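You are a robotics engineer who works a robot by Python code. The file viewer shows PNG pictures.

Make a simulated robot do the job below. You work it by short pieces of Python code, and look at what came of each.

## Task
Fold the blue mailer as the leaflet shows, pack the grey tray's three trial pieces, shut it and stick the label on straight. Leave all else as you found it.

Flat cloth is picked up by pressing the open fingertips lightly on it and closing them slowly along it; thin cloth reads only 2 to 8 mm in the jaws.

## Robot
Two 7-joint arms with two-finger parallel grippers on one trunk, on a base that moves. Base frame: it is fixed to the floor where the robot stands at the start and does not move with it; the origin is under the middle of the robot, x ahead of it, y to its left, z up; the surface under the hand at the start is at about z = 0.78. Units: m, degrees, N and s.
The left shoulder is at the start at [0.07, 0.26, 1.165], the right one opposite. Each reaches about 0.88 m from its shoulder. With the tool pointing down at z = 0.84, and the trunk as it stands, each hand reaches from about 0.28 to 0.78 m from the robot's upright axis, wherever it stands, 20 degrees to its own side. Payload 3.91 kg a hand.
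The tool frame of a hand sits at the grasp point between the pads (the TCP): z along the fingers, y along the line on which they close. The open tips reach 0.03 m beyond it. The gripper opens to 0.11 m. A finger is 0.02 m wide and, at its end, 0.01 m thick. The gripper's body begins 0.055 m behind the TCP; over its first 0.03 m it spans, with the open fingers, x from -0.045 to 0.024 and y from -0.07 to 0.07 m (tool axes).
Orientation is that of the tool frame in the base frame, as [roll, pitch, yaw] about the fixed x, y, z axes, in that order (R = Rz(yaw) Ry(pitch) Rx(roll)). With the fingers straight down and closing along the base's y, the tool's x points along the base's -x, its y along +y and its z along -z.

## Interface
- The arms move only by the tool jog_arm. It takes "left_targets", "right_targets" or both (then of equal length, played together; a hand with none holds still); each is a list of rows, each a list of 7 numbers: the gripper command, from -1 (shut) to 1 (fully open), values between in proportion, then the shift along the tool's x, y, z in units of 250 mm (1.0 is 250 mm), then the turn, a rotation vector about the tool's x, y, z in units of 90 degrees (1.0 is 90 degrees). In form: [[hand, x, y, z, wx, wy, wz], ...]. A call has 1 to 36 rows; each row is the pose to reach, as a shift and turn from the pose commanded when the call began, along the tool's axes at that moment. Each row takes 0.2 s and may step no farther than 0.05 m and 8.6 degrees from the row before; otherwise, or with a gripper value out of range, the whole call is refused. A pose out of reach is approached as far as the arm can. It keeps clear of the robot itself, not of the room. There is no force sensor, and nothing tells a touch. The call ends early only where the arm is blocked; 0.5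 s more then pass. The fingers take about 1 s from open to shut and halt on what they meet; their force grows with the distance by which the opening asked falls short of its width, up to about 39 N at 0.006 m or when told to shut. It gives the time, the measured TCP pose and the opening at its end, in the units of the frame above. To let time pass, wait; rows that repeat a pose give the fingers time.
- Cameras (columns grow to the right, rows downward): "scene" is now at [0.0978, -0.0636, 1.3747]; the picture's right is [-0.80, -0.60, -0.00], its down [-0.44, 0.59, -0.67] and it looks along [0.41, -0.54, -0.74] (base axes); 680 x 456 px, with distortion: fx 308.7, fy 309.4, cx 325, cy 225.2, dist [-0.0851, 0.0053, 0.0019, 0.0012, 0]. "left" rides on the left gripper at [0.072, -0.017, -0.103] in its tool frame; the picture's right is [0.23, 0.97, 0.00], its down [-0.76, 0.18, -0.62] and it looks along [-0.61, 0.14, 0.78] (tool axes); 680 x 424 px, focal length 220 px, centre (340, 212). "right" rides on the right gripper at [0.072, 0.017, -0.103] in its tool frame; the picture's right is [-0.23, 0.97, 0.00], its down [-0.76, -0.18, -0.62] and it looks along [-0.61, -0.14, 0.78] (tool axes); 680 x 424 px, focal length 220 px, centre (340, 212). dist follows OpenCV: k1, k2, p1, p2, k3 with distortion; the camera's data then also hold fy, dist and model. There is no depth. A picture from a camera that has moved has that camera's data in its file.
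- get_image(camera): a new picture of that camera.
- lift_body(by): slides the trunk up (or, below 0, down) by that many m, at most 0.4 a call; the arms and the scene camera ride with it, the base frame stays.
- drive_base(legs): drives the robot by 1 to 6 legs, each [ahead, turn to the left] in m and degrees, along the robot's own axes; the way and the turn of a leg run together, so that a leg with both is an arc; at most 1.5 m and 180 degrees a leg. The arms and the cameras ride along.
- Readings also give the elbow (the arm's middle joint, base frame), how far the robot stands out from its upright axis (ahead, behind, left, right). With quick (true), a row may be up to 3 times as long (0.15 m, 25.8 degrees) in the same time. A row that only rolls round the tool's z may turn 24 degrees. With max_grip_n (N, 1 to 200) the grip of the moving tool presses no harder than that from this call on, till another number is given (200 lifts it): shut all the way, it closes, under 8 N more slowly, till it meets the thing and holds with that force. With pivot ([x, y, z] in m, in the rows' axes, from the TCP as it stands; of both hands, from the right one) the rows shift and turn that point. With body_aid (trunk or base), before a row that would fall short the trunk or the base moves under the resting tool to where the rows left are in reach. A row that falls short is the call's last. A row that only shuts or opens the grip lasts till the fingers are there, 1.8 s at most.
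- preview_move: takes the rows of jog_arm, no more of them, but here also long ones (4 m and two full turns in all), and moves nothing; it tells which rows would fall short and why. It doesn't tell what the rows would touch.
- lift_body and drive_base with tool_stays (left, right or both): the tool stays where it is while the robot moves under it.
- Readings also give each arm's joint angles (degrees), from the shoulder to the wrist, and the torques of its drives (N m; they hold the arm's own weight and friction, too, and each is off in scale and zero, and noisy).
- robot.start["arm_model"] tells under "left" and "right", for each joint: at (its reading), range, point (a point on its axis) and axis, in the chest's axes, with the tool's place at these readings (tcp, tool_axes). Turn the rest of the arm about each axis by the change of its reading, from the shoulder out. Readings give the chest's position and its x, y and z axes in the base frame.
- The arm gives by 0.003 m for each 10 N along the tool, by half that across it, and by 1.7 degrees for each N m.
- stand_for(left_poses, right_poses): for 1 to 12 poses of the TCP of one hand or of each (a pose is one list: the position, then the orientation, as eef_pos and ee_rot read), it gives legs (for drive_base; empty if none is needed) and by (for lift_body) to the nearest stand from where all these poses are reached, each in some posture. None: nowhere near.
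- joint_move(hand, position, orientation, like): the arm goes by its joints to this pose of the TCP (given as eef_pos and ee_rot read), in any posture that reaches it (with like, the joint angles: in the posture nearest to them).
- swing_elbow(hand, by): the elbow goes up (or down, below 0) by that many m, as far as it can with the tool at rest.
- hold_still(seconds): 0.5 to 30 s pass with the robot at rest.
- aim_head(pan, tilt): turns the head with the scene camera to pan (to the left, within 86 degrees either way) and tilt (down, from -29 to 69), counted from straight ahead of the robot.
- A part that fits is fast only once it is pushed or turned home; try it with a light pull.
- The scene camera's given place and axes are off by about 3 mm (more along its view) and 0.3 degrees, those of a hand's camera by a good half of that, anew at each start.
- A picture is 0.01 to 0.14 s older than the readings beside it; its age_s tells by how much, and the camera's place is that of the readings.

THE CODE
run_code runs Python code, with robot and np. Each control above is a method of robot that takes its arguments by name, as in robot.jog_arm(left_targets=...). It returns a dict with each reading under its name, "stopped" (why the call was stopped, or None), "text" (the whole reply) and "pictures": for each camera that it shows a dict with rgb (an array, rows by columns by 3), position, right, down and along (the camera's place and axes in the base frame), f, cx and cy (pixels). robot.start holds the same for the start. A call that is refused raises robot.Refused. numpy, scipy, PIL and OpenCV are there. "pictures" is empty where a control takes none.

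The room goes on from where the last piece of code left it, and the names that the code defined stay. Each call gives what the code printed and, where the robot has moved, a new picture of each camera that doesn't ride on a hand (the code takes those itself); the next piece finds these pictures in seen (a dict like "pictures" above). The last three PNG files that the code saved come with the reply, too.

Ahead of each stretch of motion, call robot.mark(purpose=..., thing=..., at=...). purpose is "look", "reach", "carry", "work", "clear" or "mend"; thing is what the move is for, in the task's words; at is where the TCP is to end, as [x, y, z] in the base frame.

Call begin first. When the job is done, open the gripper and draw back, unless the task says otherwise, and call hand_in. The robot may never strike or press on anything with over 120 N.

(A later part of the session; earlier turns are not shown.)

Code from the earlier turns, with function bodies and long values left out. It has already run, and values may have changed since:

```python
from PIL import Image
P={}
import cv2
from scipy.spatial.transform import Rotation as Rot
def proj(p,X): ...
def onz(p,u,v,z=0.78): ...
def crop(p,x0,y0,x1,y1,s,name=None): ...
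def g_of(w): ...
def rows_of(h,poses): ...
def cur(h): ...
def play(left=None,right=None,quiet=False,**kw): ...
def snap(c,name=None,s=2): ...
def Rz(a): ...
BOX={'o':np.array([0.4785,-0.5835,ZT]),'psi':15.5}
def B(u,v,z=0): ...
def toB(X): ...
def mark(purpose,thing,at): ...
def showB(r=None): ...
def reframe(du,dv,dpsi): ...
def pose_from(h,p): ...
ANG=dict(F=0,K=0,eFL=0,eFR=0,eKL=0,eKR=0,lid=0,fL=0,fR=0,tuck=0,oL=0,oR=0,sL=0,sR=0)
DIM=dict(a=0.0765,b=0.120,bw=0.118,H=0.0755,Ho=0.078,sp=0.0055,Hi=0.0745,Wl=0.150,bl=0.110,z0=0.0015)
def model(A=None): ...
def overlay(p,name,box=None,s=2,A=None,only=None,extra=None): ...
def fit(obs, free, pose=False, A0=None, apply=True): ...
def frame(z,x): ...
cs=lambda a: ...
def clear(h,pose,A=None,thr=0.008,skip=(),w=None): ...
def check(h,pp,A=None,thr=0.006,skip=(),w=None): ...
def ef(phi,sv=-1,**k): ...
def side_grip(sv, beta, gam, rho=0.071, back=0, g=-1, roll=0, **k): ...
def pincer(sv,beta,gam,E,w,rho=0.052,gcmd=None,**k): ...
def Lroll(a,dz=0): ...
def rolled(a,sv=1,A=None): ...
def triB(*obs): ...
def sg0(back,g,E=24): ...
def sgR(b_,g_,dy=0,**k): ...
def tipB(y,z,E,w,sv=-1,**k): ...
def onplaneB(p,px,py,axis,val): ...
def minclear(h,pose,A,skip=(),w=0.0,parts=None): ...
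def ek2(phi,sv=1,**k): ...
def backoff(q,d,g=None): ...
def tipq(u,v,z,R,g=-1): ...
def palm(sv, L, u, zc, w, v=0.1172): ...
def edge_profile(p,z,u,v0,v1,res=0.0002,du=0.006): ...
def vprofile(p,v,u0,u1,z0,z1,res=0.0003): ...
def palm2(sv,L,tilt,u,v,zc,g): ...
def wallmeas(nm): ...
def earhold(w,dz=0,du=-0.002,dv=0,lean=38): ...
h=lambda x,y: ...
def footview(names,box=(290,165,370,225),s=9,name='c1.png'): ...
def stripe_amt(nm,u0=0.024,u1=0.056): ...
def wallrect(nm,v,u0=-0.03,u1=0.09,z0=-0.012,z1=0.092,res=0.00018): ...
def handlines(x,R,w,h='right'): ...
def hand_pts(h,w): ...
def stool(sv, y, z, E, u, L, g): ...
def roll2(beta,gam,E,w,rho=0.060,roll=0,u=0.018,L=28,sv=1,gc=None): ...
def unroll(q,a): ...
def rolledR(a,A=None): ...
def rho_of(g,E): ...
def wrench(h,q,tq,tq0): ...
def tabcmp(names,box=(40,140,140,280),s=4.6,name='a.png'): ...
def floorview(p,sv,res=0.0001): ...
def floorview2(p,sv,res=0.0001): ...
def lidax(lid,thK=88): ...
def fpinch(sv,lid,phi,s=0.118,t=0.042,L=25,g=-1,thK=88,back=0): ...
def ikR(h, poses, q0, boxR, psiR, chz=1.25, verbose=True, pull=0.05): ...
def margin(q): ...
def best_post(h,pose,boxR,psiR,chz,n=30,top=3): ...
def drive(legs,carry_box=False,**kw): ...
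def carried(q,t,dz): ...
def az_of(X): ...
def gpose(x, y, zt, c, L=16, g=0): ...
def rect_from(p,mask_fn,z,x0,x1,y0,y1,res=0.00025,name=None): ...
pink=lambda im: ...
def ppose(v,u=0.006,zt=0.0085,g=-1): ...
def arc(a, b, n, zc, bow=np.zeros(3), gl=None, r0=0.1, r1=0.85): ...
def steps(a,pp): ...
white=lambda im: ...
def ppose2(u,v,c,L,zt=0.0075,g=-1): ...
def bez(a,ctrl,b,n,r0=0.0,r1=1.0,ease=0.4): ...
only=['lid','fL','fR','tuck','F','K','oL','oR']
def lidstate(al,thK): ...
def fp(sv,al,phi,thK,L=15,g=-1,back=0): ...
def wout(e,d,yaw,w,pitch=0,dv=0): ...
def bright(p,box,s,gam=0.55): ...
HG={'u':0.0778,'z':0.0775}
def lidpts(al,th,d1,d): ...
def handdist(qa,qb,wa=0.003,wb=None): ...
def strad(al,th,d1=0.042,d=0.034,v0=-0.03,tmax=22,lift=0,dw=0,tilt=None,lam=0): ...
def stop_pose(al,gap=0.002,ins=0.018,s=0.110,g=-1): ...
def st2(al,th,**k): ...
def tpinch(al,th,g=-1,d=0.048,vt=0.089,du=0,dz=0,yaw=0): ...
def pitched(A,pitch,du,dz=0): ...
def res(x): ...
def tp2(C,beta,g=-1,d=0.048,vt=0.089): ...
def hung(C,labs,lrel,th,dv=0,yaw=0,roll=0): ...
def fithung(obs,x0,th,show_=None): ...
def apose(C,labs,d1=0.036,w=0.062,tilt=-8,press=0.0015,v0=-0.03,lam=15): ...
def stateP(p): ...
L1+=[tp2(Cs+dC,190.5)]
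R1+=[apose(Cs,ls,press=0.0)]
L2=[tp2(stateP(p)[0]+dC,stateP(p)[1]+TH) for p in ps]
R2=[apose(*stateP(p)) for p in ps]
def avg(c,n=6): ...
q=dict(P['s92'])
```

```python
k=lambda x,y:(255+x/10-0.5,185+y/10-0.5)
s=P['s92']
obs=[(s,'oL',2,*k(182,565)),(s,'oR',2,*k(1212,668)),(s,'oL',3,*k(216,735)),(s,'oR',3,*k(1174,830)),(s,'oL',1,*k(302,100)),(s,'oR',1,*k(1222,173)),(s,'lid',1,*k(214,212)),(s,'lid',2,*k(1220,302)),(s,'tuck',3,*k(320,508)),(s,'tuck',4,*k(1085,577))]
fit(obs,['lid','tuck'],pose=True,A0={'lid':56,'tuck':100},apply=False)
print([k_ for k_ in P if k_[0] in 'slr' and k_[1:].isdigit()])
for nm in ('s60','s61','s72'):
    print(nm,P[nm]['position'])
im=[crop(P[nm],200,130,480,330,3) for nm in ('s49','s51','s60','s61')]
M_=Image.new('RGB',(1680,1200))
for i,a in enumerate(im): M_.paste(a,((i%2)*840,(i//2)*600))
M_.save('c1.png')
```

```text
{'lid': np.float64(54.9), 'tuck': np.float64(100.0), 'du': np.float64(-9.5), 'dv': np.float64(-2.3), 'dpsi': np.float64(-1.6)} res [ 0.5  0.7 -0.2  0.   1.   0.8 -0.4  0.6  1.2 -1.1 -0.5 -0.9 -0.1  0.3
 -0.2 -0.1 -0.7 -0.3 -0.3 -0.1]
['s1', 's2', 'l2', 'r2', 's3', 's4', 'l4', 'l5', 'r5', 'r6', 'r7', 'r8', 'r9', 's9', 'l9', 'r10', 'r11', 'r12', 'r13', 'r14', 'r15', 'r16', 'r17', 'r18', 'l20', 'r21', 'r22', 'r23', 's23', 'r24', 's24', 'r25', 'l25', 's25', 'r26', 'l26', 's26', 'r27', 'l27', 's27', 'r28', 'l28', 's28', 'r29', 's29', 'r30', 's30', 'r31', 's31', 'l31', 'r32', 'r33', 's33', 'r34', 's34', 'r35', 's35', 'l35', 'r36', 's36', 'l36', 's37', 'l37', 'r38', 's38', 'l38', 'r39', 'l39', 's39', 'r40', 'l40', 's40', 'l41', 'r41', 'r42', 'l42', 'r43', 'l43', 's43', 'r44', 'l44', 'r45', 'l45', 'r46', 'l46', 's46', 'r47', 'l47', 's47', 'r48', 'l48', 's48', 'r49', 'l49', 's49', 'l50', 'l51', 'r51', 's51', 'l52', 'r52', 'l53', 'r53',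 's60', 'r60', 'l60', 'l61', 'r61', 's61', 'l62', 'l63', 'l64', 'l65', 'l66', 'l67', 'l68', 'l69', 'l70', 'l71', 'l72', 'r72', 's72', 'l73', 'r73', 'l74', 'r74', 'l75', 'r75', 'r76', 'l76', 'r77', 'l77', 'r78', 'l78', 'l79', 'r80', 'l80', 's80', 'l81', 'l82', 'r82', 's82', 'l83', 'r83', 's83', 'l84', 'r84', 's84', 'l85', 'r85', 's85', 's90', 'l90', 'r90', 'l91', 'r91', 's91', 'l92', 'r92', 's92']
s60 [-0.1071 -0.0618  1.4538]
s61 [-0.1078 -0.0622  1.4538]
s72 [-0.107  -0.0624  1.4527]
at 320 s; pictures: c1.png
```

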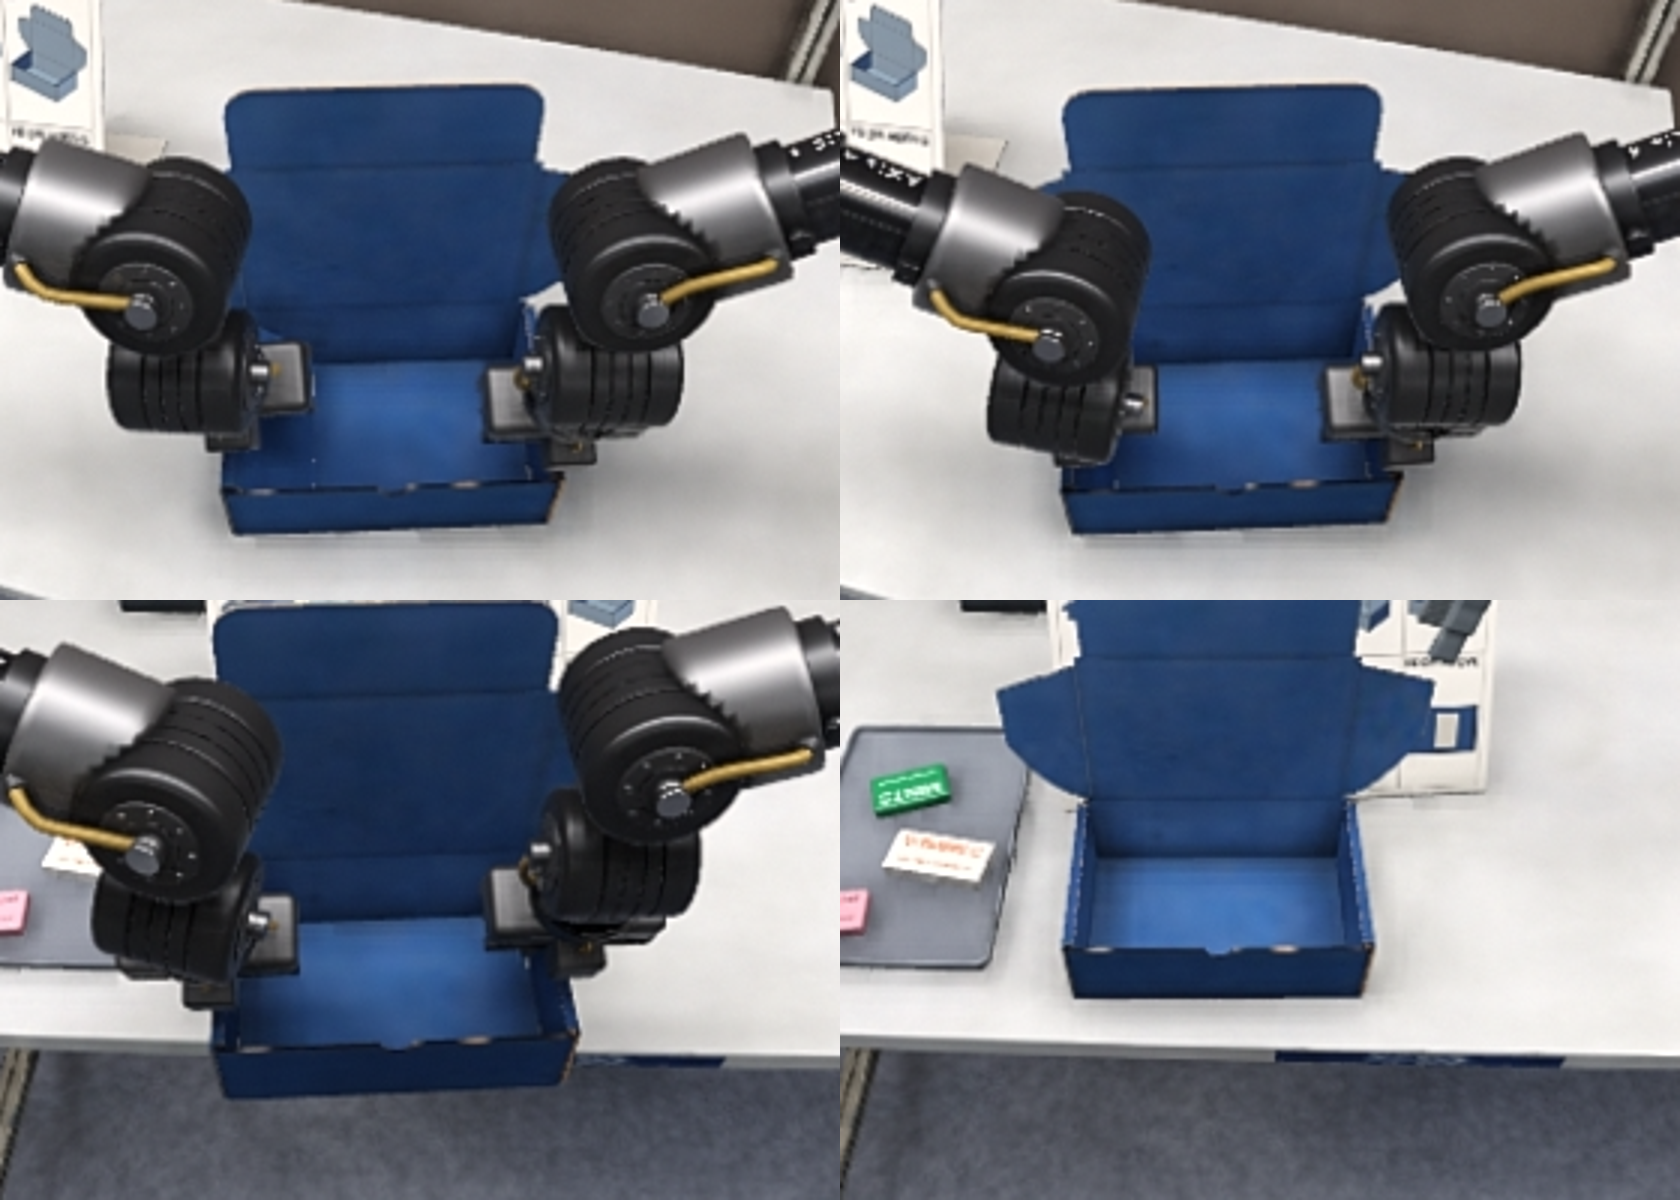

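```python
M_=Image.new('RGB',(2040,1272))
for i,nm in enumerate(['l62','l63','l64','l65','l66','l67','l68','l69','l70']):
    M_.paste(Image.fromarray(P[nm]['rgb']),((i%3)*680,(i//3)*424))
M_.save('c1.png')
M_=Image.new('RGB',(1680,1200))
for i,nm in enumerate(('s72','s80','s82','s83')): M_.paste(crop(P[nm],200,130,480,330,3),((i%2)*840,(i//2)*600))
M_.save('c2.png')
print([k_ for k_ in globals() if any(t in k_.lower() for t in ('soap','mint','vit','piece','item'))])
```

```text
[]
at 320 s; pictures: c2.png
```

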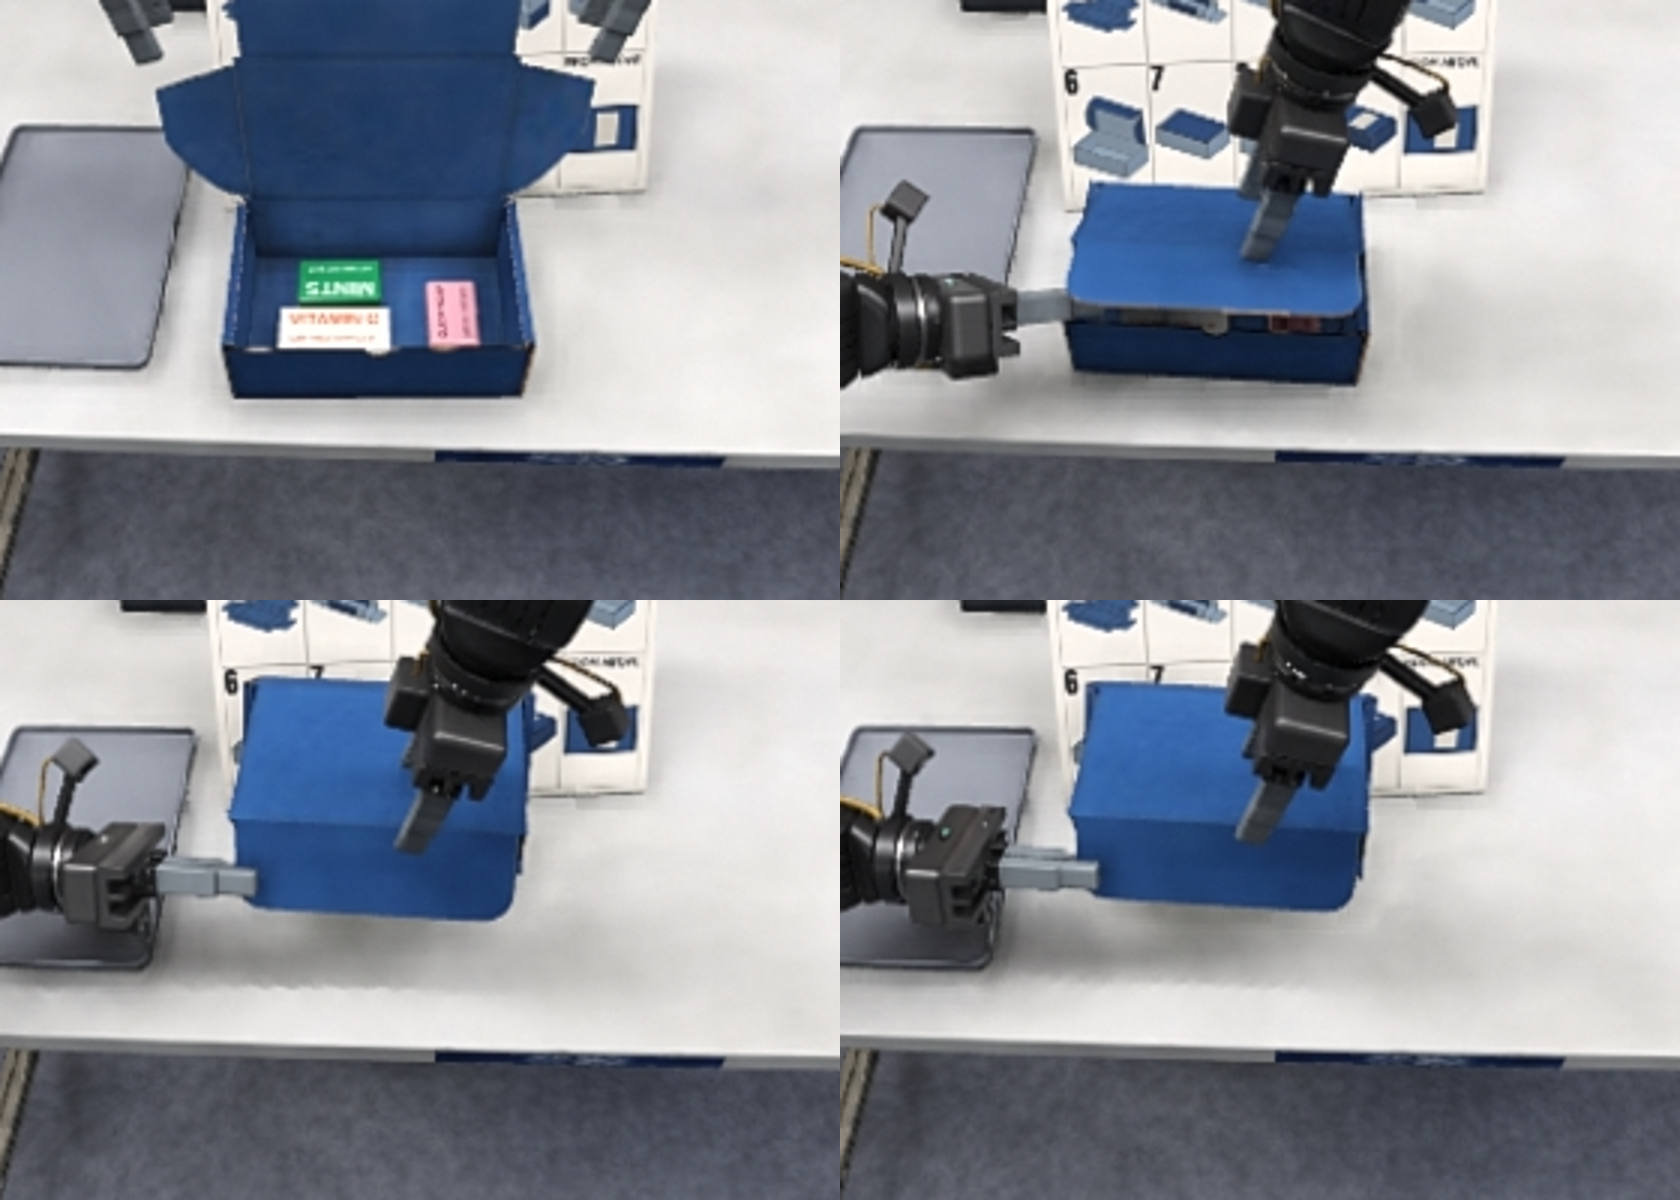

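```python
import os; print(os.getcwd())
M_=Image.new('RGB',(1360,1272))
for i,nm in enumerate(['l62','l63','l64','l65','l66','l67']):
    M_.paste(Image.fromarray(P[nm]['rgb']),((i%2)*680,(i//2)*424))
M_.save('c1.png')
M_=Image.new('RGB',(1360,1272))
for i,nm in enumerate(['l68','l69','l70','l71','l72','l61']):
    M_.paste(Image.fromarray(P[nm]['rgb']),((i%2)*680,(i//2)*424))
M_.save('c2.png')
for nm in ['l%d'%i for i in range(61,73)]: print(nm,np.round(toB(P[nm]['position'])*1000),np.round(toB(pose_from('left',P[nm])[0])*1000))
```

```text
/workdir/runs/start0
l61 [-27. 339. 232.] [-51. 376. 114.]
l62 [-16. 315. 159.] [-40. 354.  40.]
l63 [-16. 316. 159.] [-40. 354.  40.]
l64 [ 14. -46. 239.] [-25. -67. 120.]
l65 [ 33. -41. 158.] [ -6. -62.  40.]
l66 [ 42. 244. 216.] [ 29. 286.  98.]
l67 [ 45. 226. 159.] [ 33. 269.  41.]
l68 [-10.   2. 156.] [-31.  41.  37.]
l69 [ 84. 325. 218.] [ 76. 303.  93.]
l70 [114. 338. 164.] [106. 315.  40.]
l71 [ 23.  57. 166.] [ 9. 39. 41.]
l72 [ 95. 146. 386.] [ 67. 186. 270.]
at 320 s; pictures: c1.png, c2.png
```

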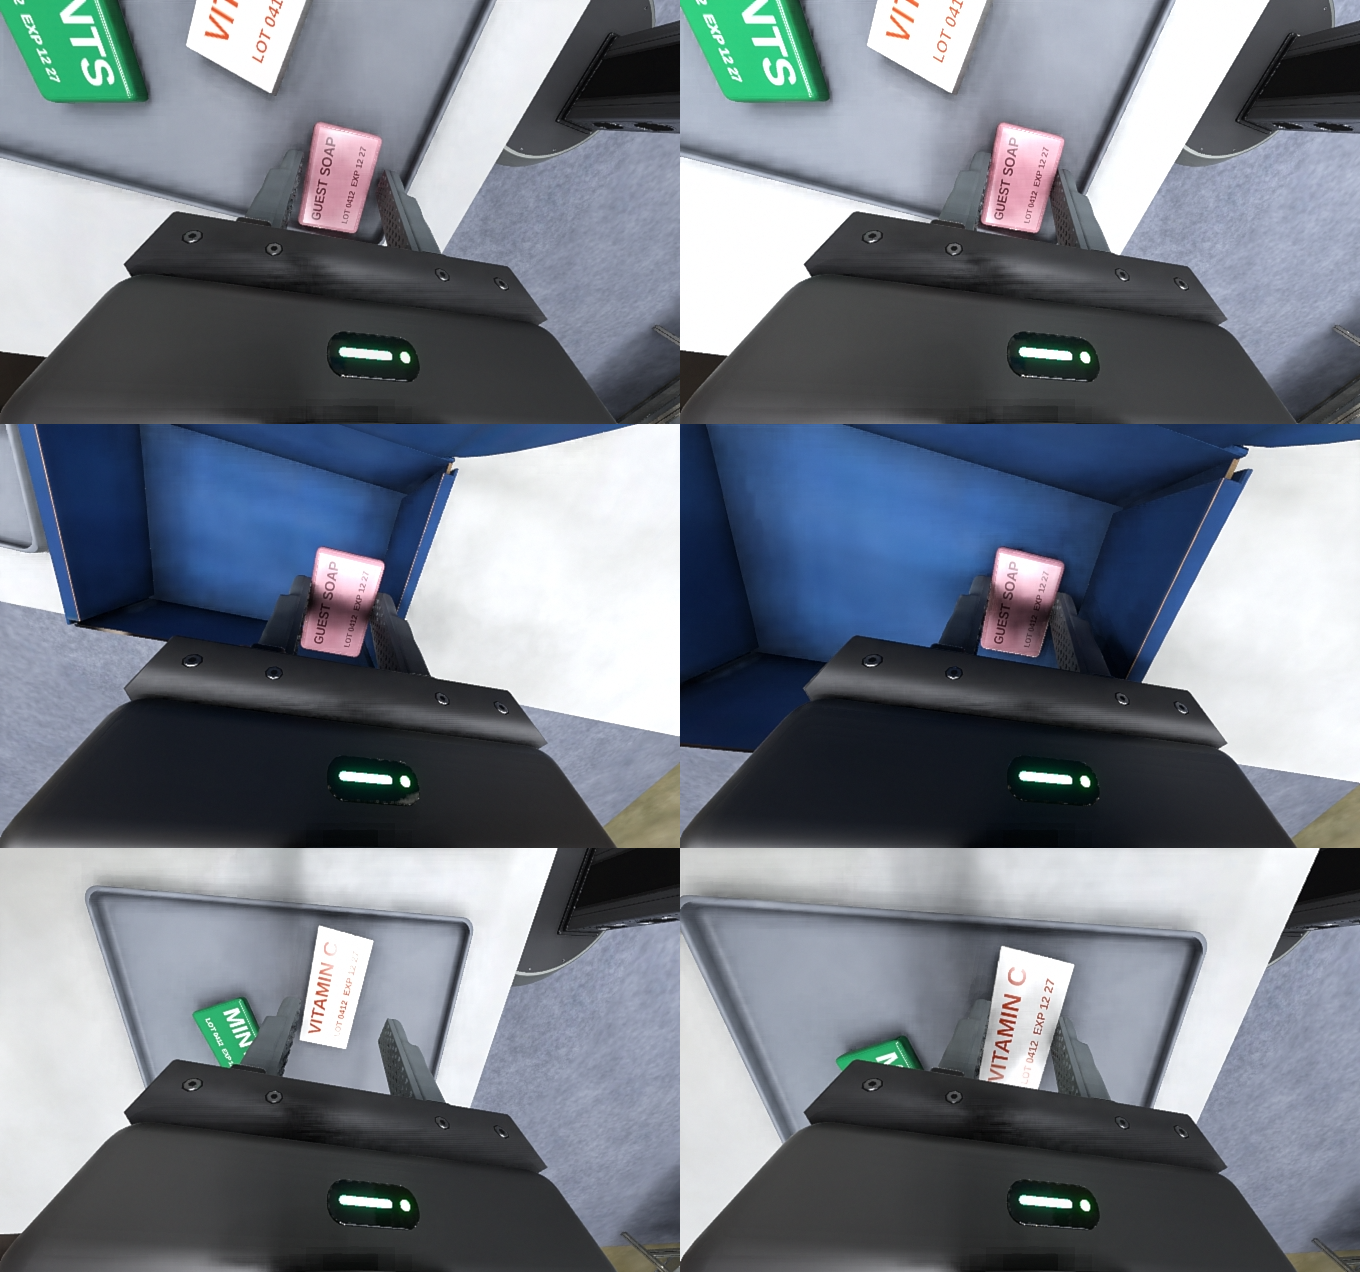

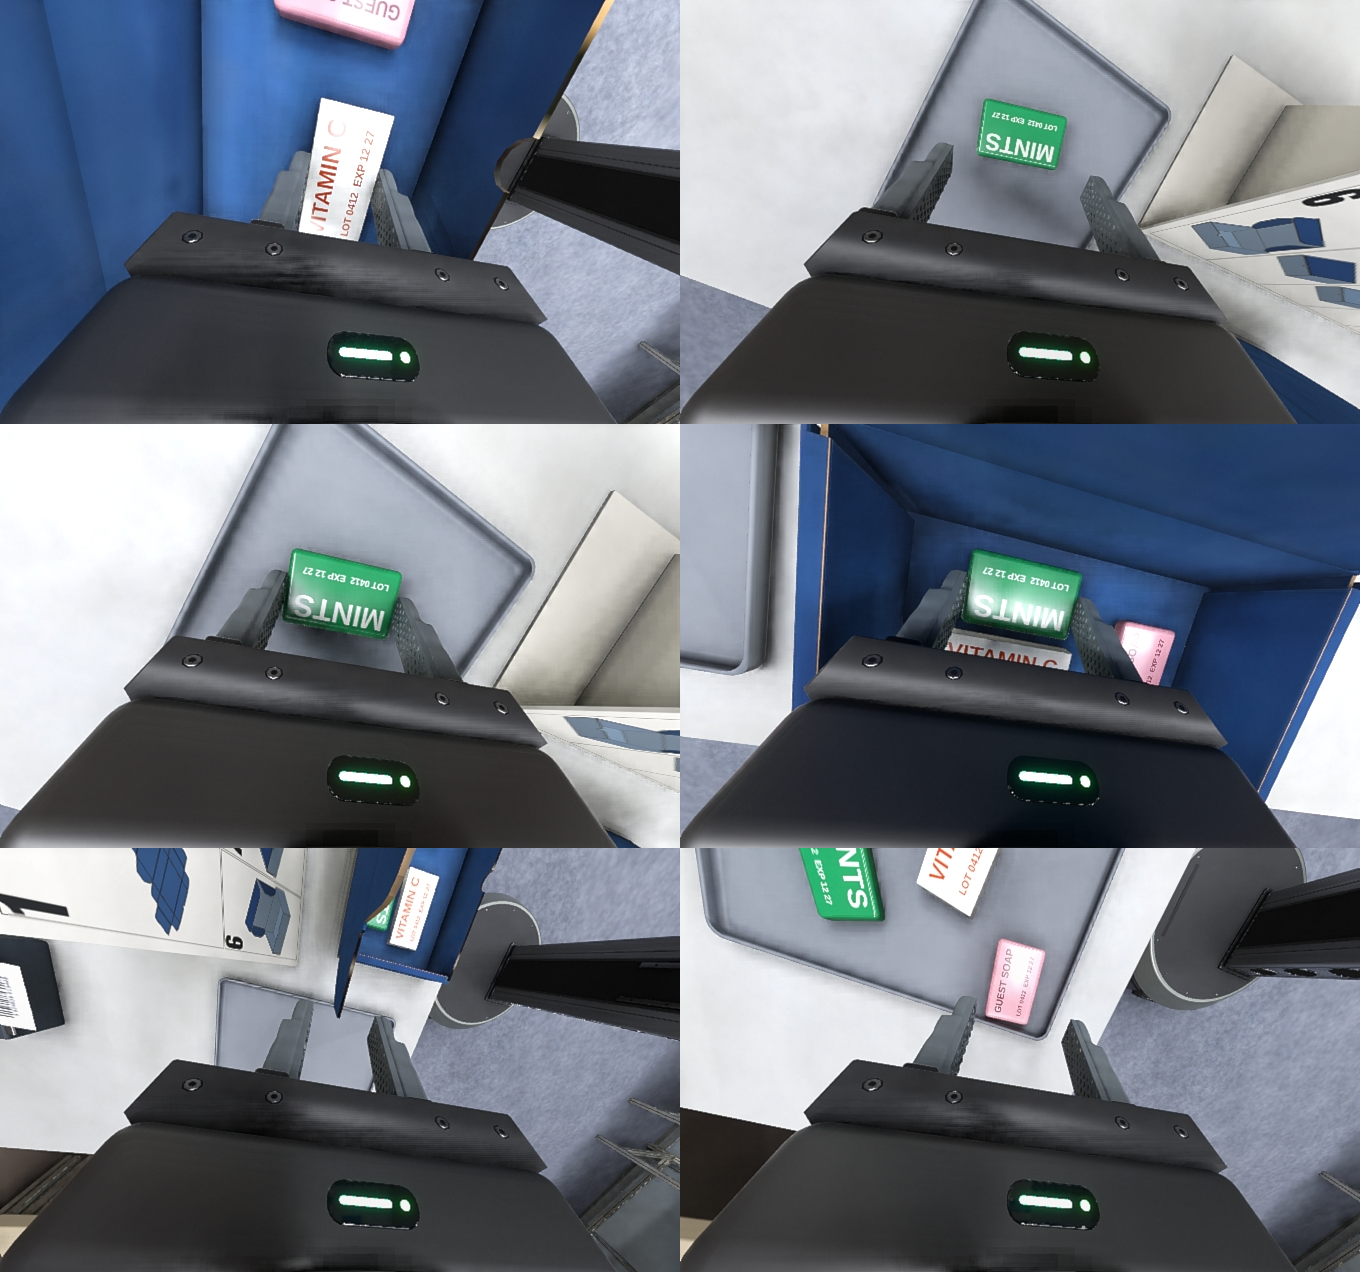

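```python
def topz(pa,pb,c,half,zs=np.arange(0.795,0.825,0.0005)):
    # plane sweep round the point c (x,y)
    best=[]
    g=np.stack(np.meshgrid(np.arange(-half,half,0.0004),np.arange(-half,half,0.0004)),-1).reshape(-1,2)+c
    for z in zs:
        X=np.c_[g,np.full(len(g),z)]; v=[]
        for p in (pa,pb):
            uv=proj(p,X).astype(np.float32); im=p['rgb'][:,:,1].astype(np.float32); im=cv2.GaussianBlur(im,(0,0),0.8)-cv2.GaussianBlur(im,(0,0),4)
            from scipy.ndimage import map_coordinates
            a=map_coordinates(im,[uv[:,1],uv[:,0]],order=1); v.append((a-a.mean())/a.std())
        best.append((v[0]*v[1]).mean())
    i=int(np.argmax(best)); return round(zs[i]-0.78,4),round(best[i],2)
c=onz(P['l62'],338,178,0.805)[:2]; print('soap',topz(P['l61'],P['l62'],c,0.013))
c=onz(P['l62'],245,30,0.805)[:2]; print('vit',topz(P['l66'],P['l62'],c,0.012),topz(P['l66'],P['l61'],c,0.012))
print(triB((P['l66'],300,193),(P['l62'],186,48),(P['l61'],237,32)),triB((P['l66'],346,201),(P['l62'],272,93),(P['l61'],291,68)))
c=onz(P['l62'],90,50,0.805)[:2]; print('mints',topz(P['l69'],P['l62'],c,0.012),topz(P['l69'],P['l61'],c,0.012))
for z in (0.025,):
    X=[onz(P['l66'],*q,0.78+z) for q in ((320,77),(374,92),(346,201),(300,193))]; print('vit sides',[round(np.linalg.norm(X[i]-X[i-1])*1000,1) for i in range(4)])
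    X=[onz(P['l62'],*q,0.78+z) for q in ((313,120),(385,136),(365,237),(297,228))]; print('soap sides',[round(np.linalg.norm(X[i]-X[i-1])*1000,1) for i in range(4)])
    X=[onz(P['l69'],*q,0.78+z) for q in ((303,98),(388,116),(380,171),(295,153))]; print('mints sides',[round(np.linalg.norm(X[i]-X[i-1])*1000,1) for i in range(4)])
```

```text
soap (np.float64(0.018), np.float32(0.6))
vit (np.float64(0.017), np.float32(0.4)) (np.float64(0.0165), np.float32(0.92))
(array([ 57.8, 309.2,  20.9]), [array([0.17, 0.47]), array([ 1.7 , -2.95]), array([-1.32,  1.26])]) (array([ 14.2, 314. ,  17.4]), [array([0.13, 0.05]), array([1.55, 0.07]), array([-1.2 , -0.19])])
mints (np.float64(0.015), np.float32(0.41)) (np.float64(0.021), np.float32(0.27))
vit sides [np.float64(92.6), np.float64(42.5), np.float64(91.6), np.float64(42.5)]
soap sides [np.float64(68.6), np.float64(42.3), np.float64(67.7), np.float64(47.4)]
mints sides [np.float64(43.3), np.float64(71.4), np.float64(45.9), np.float64(74.6)]
at 320 s; pictures: none, as the robot has not moved
```

```python
print(DIM)
l=P['l92']; r_=P['r92']
obs2=obs+[(l,'lid',1,*h(731,223)),(l,'oL',1,*h(26,200)),(l,'oL',0,*h(50,412)),(l,'lid',2,*h(706,133)),(r_,'lid',2,*h(603,54))]
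OLD=dict(o=BOX['o'].copy(),psi=BOX['psi'])
fit(obs2,['lid','tuck'],pose=True,A0={'lid':56,'tuck':100},apply=True)
print(BOX)
overlay(l,'c1.png',None,2,only=only); overlay(r_,'c2.png',None,2,only=only); overlay(P['s92'],'c3.png',(255,185,395,280),10,only=only)
```

```text
{'a': 0.0765, 'b': 0.12, 'bw': 0.118, 'H': 0.0755, 'Ho': 0.076, 'sp': 0.00625, 'Hi': 0.0725, 'Wl': 0.15, 'bl': 0.11, 'z0': 0.0015}
{'lid': np.float64(54.9), 'tuck': np.float64(105.1), 'du': np.float64(-13.5), 'dv': np.float64(-2.2), 'dpsi': np.float64(-2.5)} res [-0.2  1.4 -0.8  2.1  0.4  1.5 -0.9  2.6  1.5 -0.5 -0.1  0.8 -0.6  1.
 -0.6  1.9 -0.8 -0.8 -0.9  0.4 -8.7  2.3  2.5 -0.   3.7  1.3 -1.2  3.1
 -2.6  3.2]
{'o': array([ 0.37100234, -0.06576944,  0.78      ]), 'psi': np.float64(-6.832865192515399)}
at 320 s; pictures: c1.png, c2.png, c3.png
```

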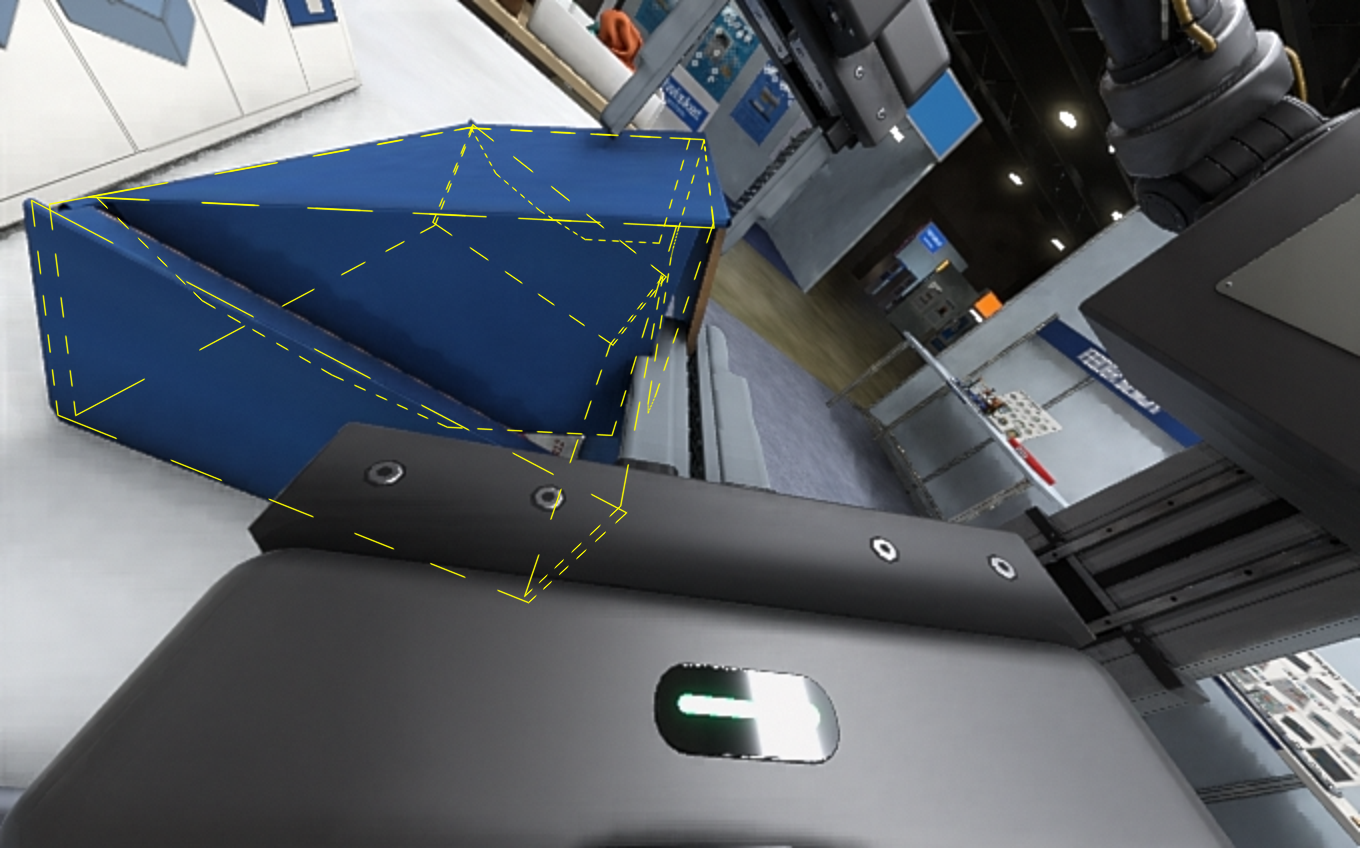

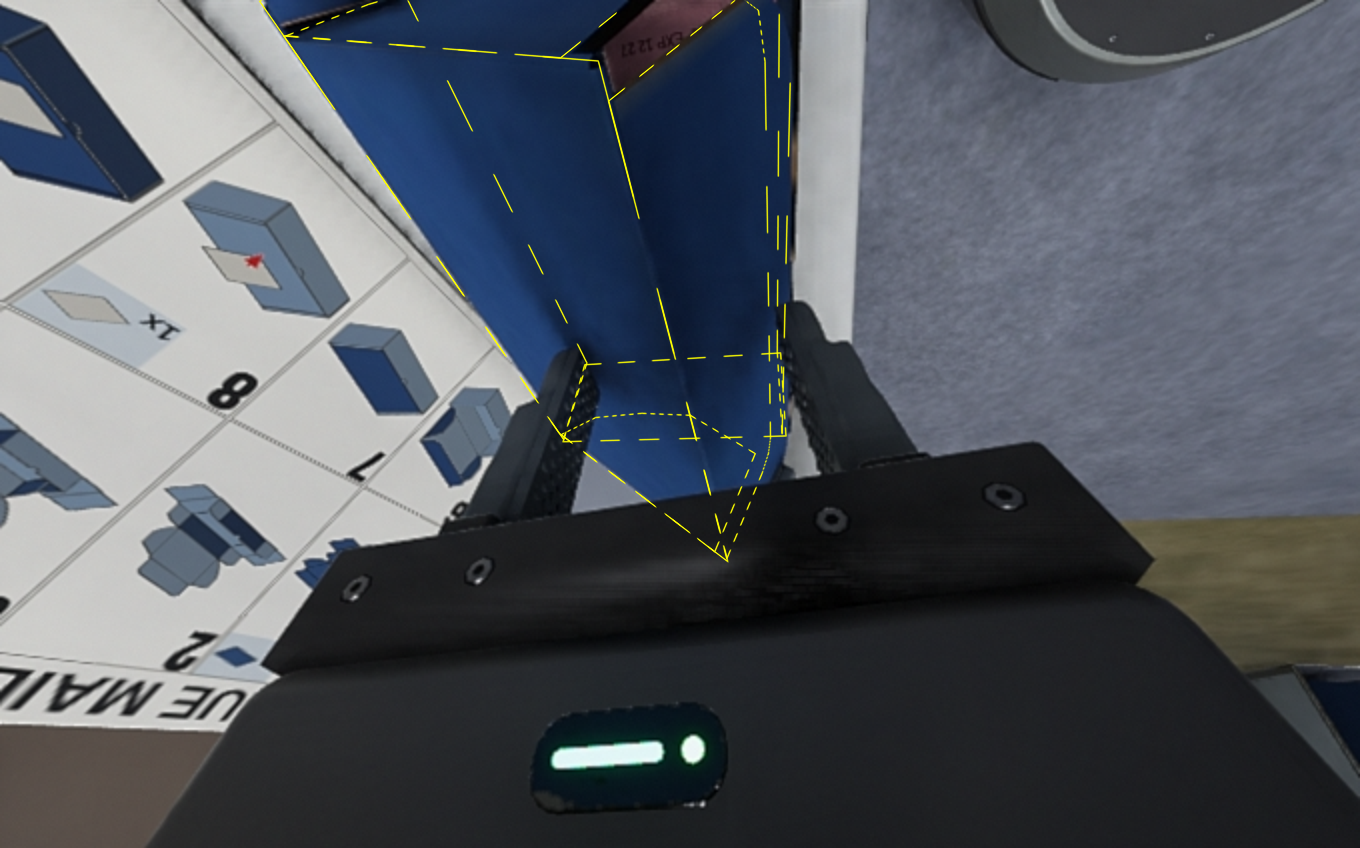

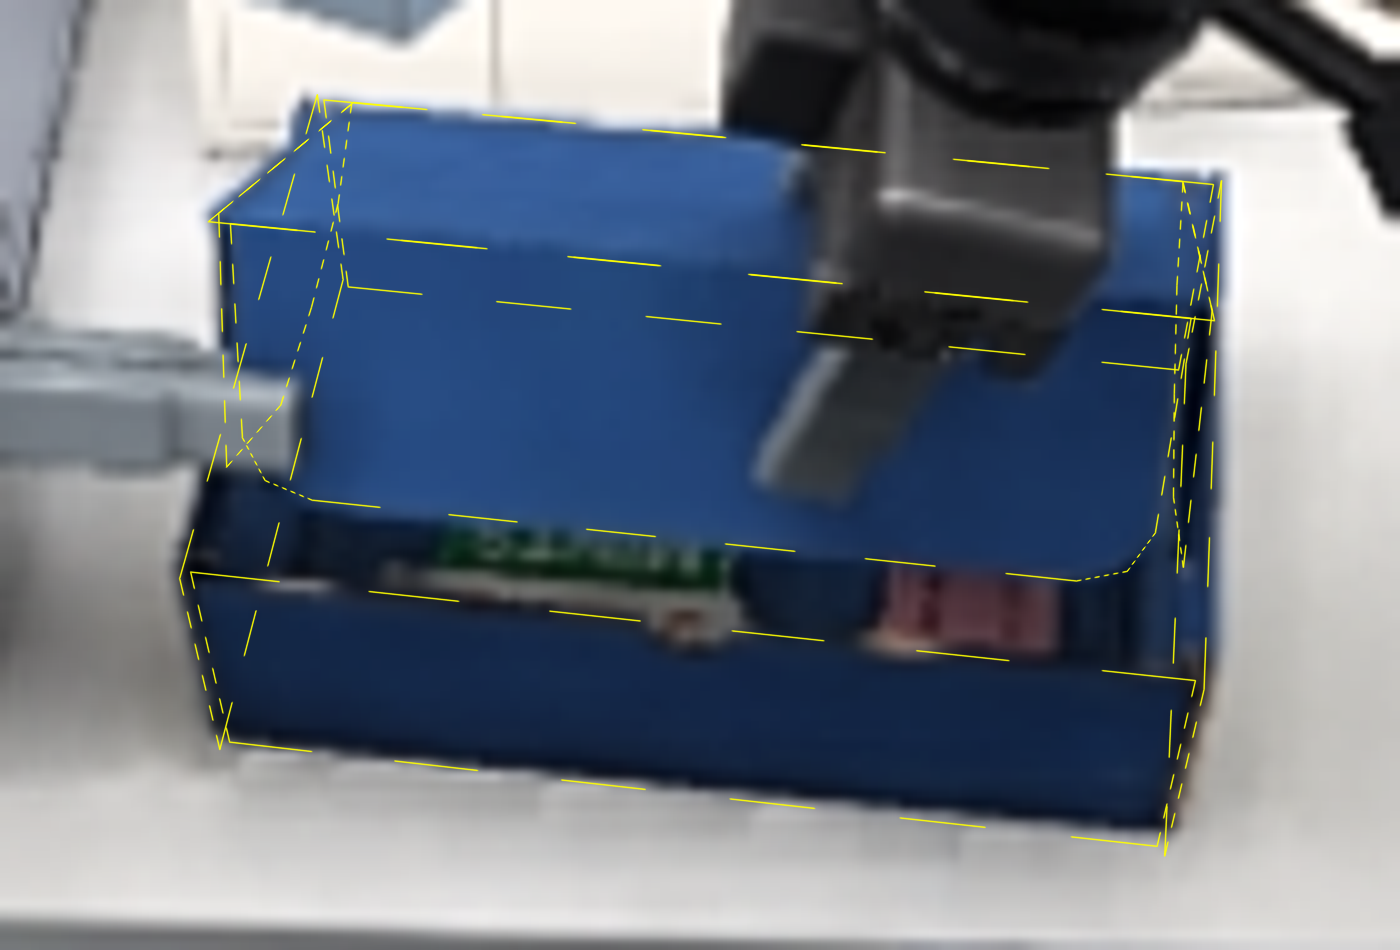

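```python
BOX['o'],BOX['psi']=OLD['o'].copy(),OLD['psi']; reframe(-0.0125,-0.0022,-1.7)
Uax=Rz(BOX['psi'])@np.array([1.,0,0]); Vax=Rz(BOX['psi'])@np.array([0,1.,0])
ANG.update(lid=56,tuck=100)
def rv(pose,uz,deg,g=None):
    # turn about the v axis through (u,z); deg>0 tips the top backward (+u)
    Q=Rot.from_rotvec(np.radians(deg)*Vax).as_matrix(); c=B(uz[0],0,uz[1])
    return c+Q@(pose[0]-c),Q@pose[1],pose[2] if g is None else g
Hh=(HG['u'],HG['z']); L0=cur('left'); C0=lidpts(55,100,0,0)[2]; print('C0',C0,toB(L0[0]))
def lpose(al,th,tilt=0,piv=(0.079,0.0)): return rv(rv(rv(L0,C0,100-th),Hh,55-al),piv,tilt)
print(toB(lpose(44,85)[0]), lidpts(44,85,0,0.048)[1])
def wpinch(lam=65,back=0,w=0.024,du=0,depth=0.060,tilt=0,piv=(0.079,0.0),g=None):
    c,s=cs(lam); tip=np.array([-0.1125,0.078])+0.0135*np.array([c,s])+(depth-back)*np.array([s,-c])
    R=frame([0,s,-c],[0,-1,-0.2]); return rv((B(-0.0765+du,*tip)-0.03*R[:,2],R,g_of(w) if g is None else g),piv,tilt)
A44={'lid':45,'tuck':85}
for lam in (55,65):
    print('lam',lam)
    for back in (0.075,0.04,0):
        print(back,clear('right',wpinch(lam,back),A44,thr=0.012))
    pp=[wpinch(lam,0.075)]+[wpinch(lam,tilt=t) for t in (0,15,30,45,52)]
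    print(robot.preview_move(right_targets=rows_of('right',pp),left_targets=rows_of('left',[lpose(44,85)]+[lpose(44,85,t) for t in (0,15,30,45,52)]))['text'][:900])
    print(clear('right',pp[-1],A44,thr=0.08,skip=[k for k in model()]),clear('left',lpose(44,85,52),A44,thr=0.08,skip=[k for k in model()]))
```

```text
C0 [-0.04507281  0.16353647] [-0.06631385  0.11928522  0.12267247]
[-0.06340368  0.11928522  0.15798411] [-0.06448841  0.15616502]
lam 55
0.075 ['f-/fR 9']
0.04 ['f-/F 12', 'f-/eFR 10', 'f-/fR 4', 'f-/oR 8', 'f-/iR 5']
0 ['f+/F 12', 'f-/F 12', 'f-/eFR 10', 'f-/fR 4', 'f-/oR 8', 'f-/iR 5', 'body/fR 0', 'body/tuck 5']
left hand would fall short: row 5, 6 (row 5: the arm is stretched; short by 0.017 m and 4.0 degrees; the last pose is in reach with the trunk moved by -0.2 m; with body_aid the robot looks for a place from which the rows are in reach)
[] ['body/leaflet 66', 'cam/leaflet 35']
lam 65
0.075 ['f-/fR 12', 'f-/oR 11']
0.04 ['f+/oR 12', 'f-/F 12', 'f-/eFR 10', 'f-/fR 6', 'f-/oR 7', 'f-/iR 5']
0 ['f+/oR 12', 'f-/F 12', 'f-/eFR 10', 'f-/fR 6', 'f-/oR 7', 'f-/iR 4', 'body/fR 7']
left hand would fall short: row 5, 6 (row 5: the arm is stretched; short by 0.014 m and 4.0 degrees; the last pose is in reach with the trunk moved by -0.2 m; with body_aid the robot looks for a place from which the rows are in reach)
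[] ['body/leaflet 66', 'cam/leaflet 35']
at 320 s; pictures: scene
```

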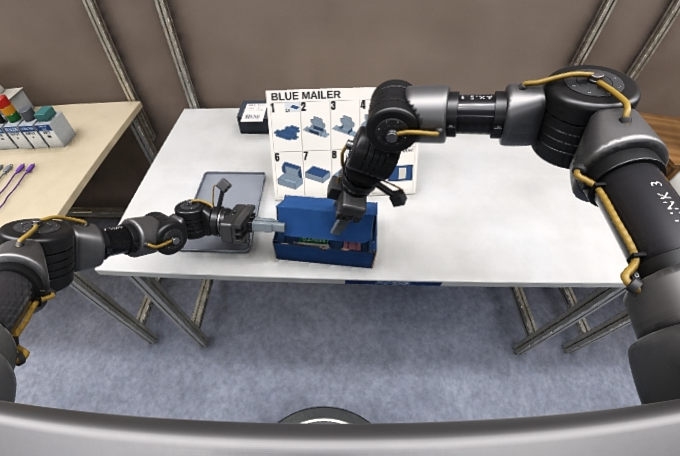

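```python
LAM=67; DEP=0.054
wp=lambda **k: wpinch(**{**dict(lam=LAM,depth=DEP,w=0.021,du=-0.001),**k})
a=cur('right'); pre=wp(back=0.068)
tipof=lambda q: q[0]+0.03*q[1][:,2]
def viatip(a,ctrl,b,n,r0=0.0,r1=1.0,ease=0.4):
    pp=bez((tipof(a),a[1],a[2]),ctrl,(tipof(b),b[1],b[2]),n,r0,r1,ease); return [(p-0.03*R[:,2],R,g) for p,R,g in pp]
t0=toB(tipof(a)); print(t0,toB(tipof(pre)))
RA=viatip(a,[B(t0[0]-0.001,-0.06,t0[2]+0.018),B(-0.045,-0.175,0.16),B(-0.078,-0.165,0.112)],pre,11,0.0,0.85)
RA=[(p,R,a[2] if toB(tipof((p,R,g)))[1]>-0.122 else pre[2]) for p,R,g in RA]
st=lambda i:(lambda t:(55-11*t,100-15*t))((lambda t:3*t*t-2*t**3)(np.clip((i-4)/6,0,1)))
LA=[lpose(*st(i)) for i in range(11)]
print(steps(a,RA),steps(L0,LA)); print([tuple(np.round(toB(tipof(q))*1000).astype(int).tolist())+(round((q[2]+1)*55),) for q in RA])
check('right',RA,lambda i:{'lid':st(i)[0]+1,'tuck':st(i)[1]},thr=0.008)
print('with jaws late'); check('right',RA,lambda i:{'lid':st(i)[0]+1,'tuck':st(i)[1]},thr=0.006,w=0.06)
def shift(q,du,dz=0,dv=0): return (q[0]+du*Uax+dv*Vax+np.array([0,0,dz]),q[1],q[2])
TL=49
def tiltrows(ts): return [shift(lpose(44,85,t),-0.06*t/TL) for t in ts],[shift(wp(tilt=t,g=-1),-0.06*t/TL) for t in ts]
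Lt,Rt=tiltrows([0,15,30,40,TL])
print(robot.preview_move(right_targets=rows_of('right',RA+Rt),left_targets=rows_of('left',LA+Lt))['text'][:600])
print(clear('right',wp(),A44,thr=0.012))
print(clear('right',Rt[-1],A44,thr=0.1,skip=[k for k in model()]),clear('left',Lt[-1],A44,thr=0.1,skip=[k for k in model()]))
```

```text
[-0.04029237 -0.02075942  0.13837243] [-0.0775     -0.1201122   0.09589705]
(np.float64(0.023), np.float64(5.6)) (np.float64(0.009), np.float64(6.3))
[(-41, -32, 142, 62), (-41, -46, 146, 62), (-42, -63, 148, 62), (-44, -82, 149, 62), (-47, -102, 148, 62), (-51, -121, 145, 62), (-58, -139, 137, 21), (-66, -148, 124, 21), (-74, -142, 110, 21), (-77, -131, 101, 21), (-78, -120, 96, 62)]
  row 0 ['f-/lid 4']
  row 1 ['f-/lid 5']
  row 2 ['f-/lid 6']
  row 3 ['f-/lid 4']
  row 4 ['f-/lid 1', 'f-/fR 1']
  row 5 ['f-/lid 7', 'f-/fR 7']
  row 10 ['f-/fR 4']
with jaws late
  row 0 ['f-/lid 3']
  row 1 ['f-/lid 5']
  row 2 ['f-/lid 5']
  row 3 ['f-/lid 4']
  row 4 ['f-/lid 0', 'f-/fR 1']
  row 10 ['f-/fR 4']
every row is in reach
['f+/F 12', 'f+/oR 11', 'f-/F 9', 'f-/eFR 10', 'f-/fR 8', 'f-/oR 7', 'f-/iR 4']
[] ['cam/leaflet 74']
at 320 s; pictures: scene
```

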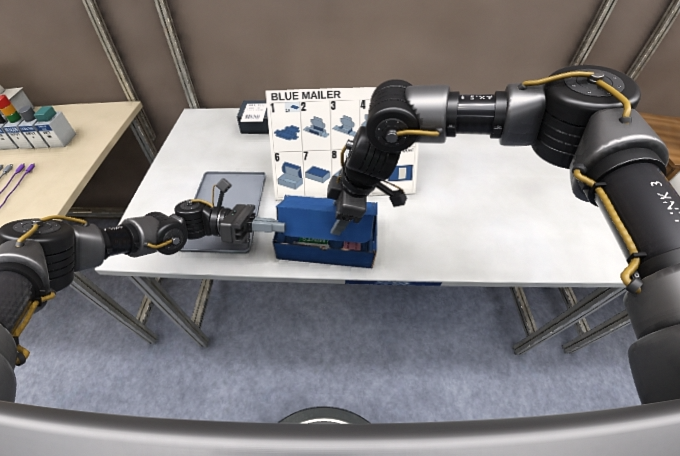

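```python
def wpinch(lam=65,back=0,w=0.024,du=0,depth=0.060,tilt=0,piv=(0.079,0.0),g=None,off=0.0155):
    c,s=cs(lam); tip=np.array([-0.1125,0.078])+off*np.array([c,s])+(depth-back)*np.array([s,-c])
    R=frame([0,s,-c],[0,-1,-0.2]); return rv((B(-0.0765+du,*tip)-0.03*R[:,2],R,g_of(w) if g is None else g),piv,tilt)
pre=wp(back=0.070)
RA=viatip(a,[B(t0[0]+0.001,-0.06,t0[2]+0.026),B(-0.036,-0.185,0.168),B(-0.078,-0.17,0.114)],pre,11,0.0,0.85)
RA=[(p,R,a[2] if i<5 else pre[2]) for i,(p,R,g) in enumerate(RA)]
print(steps(a,RA)); print([tuple(np.round(toB(tipof(q))*1000).astype(int).tolist())+(round((q[2]+1)*55),) for q in RA])
check('right',RA,lambda i:{'lid':st(i)[0]+1,'tuck':st(i)[1]},thr=0.007)
ok=all(not clear('right',q,{'lid':st(i)[0]+1,'tuck':st(i)[1]},0.004,w=0.0625 if i<6 else None) for i,q in enumerate(RA)); print(ok)
if ok:
    mark('mend','trial pieces slid to the front wall: reach for the front wall to tip the mailer back',pre[0])
    r=play(left=LA,right=RA); showB()
    for c in ('left','right'): snap(c,c[0]+'93')
    P['s93']=snap('scene')
    overlay(P['r93'],'c1.png',None,2,A=A44,only=only)
```

```text
(np.float64(0.024), np.float64(5.6))
[(-40, -32, 144, 62), (-40, -47, 149, 62), (-40, -65, 153, 62), (-41, -85, 155, 62), (-44, -106, 154, 62), (-48, -127, 150, 21), (-55, -145, 142, 21), (-65, -153, 127, 21), (-73, -145, 112, 21), (-77, -133, 103, 21), (-77, -121, 99, 21)]
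  row 0 ['f-/lid 6']
True
t 323.8 stopped None
  left [0.3229, 0.0598, 0.9384] [90.8, -38.7, -4.9] w 0.0018 err mm [1.5 0.3 0.4] deg [-0.1  0.3  0.1]
     q [62.2, 36.5, -99.6, 72.3, 8.5, 58.1, -65.5] tq [26.83, 4.1, 10.02, 2.19, 1.13, 0.53, 0.05] elb [0.1148, 0.4012, 1.0963]
  right [0.2794, -0.2068, 0.8884] [-179.5, 66.9, -95.3] w 0.0214 err mm [ 0.1 -1.2 -1.8] deg [-0.1 -0.2  0.3]
     q [61.7, 48.3, -96.0, 94.9, -13.3, 25.0, 51.3] tq [20.93, 3.68, 8.73, 4.04, 1.26, 0.37, -0.13] elb [0.0829, -0.5791, 1.1138]
  base [-0.2332, -0.0645, 0.4] chest [-0.2315, -0.0625, 1.2499] out [0.66, 0.284, 0.536, 0.595]
  B left tcp [-62.  119.8 158.4] tip [-61.1  89.8 158.1] errB [1.4 0.5 0.4] w 0.0018
  B right tcp [ -77.2 -149.9  108.4] tip [ -77.3 -122.3   96.6] errB [ 0.3 -1.1 -1.8] w 0.0214
at 324 s; pictures: scene, l93.png, r93.png, c1.png
```

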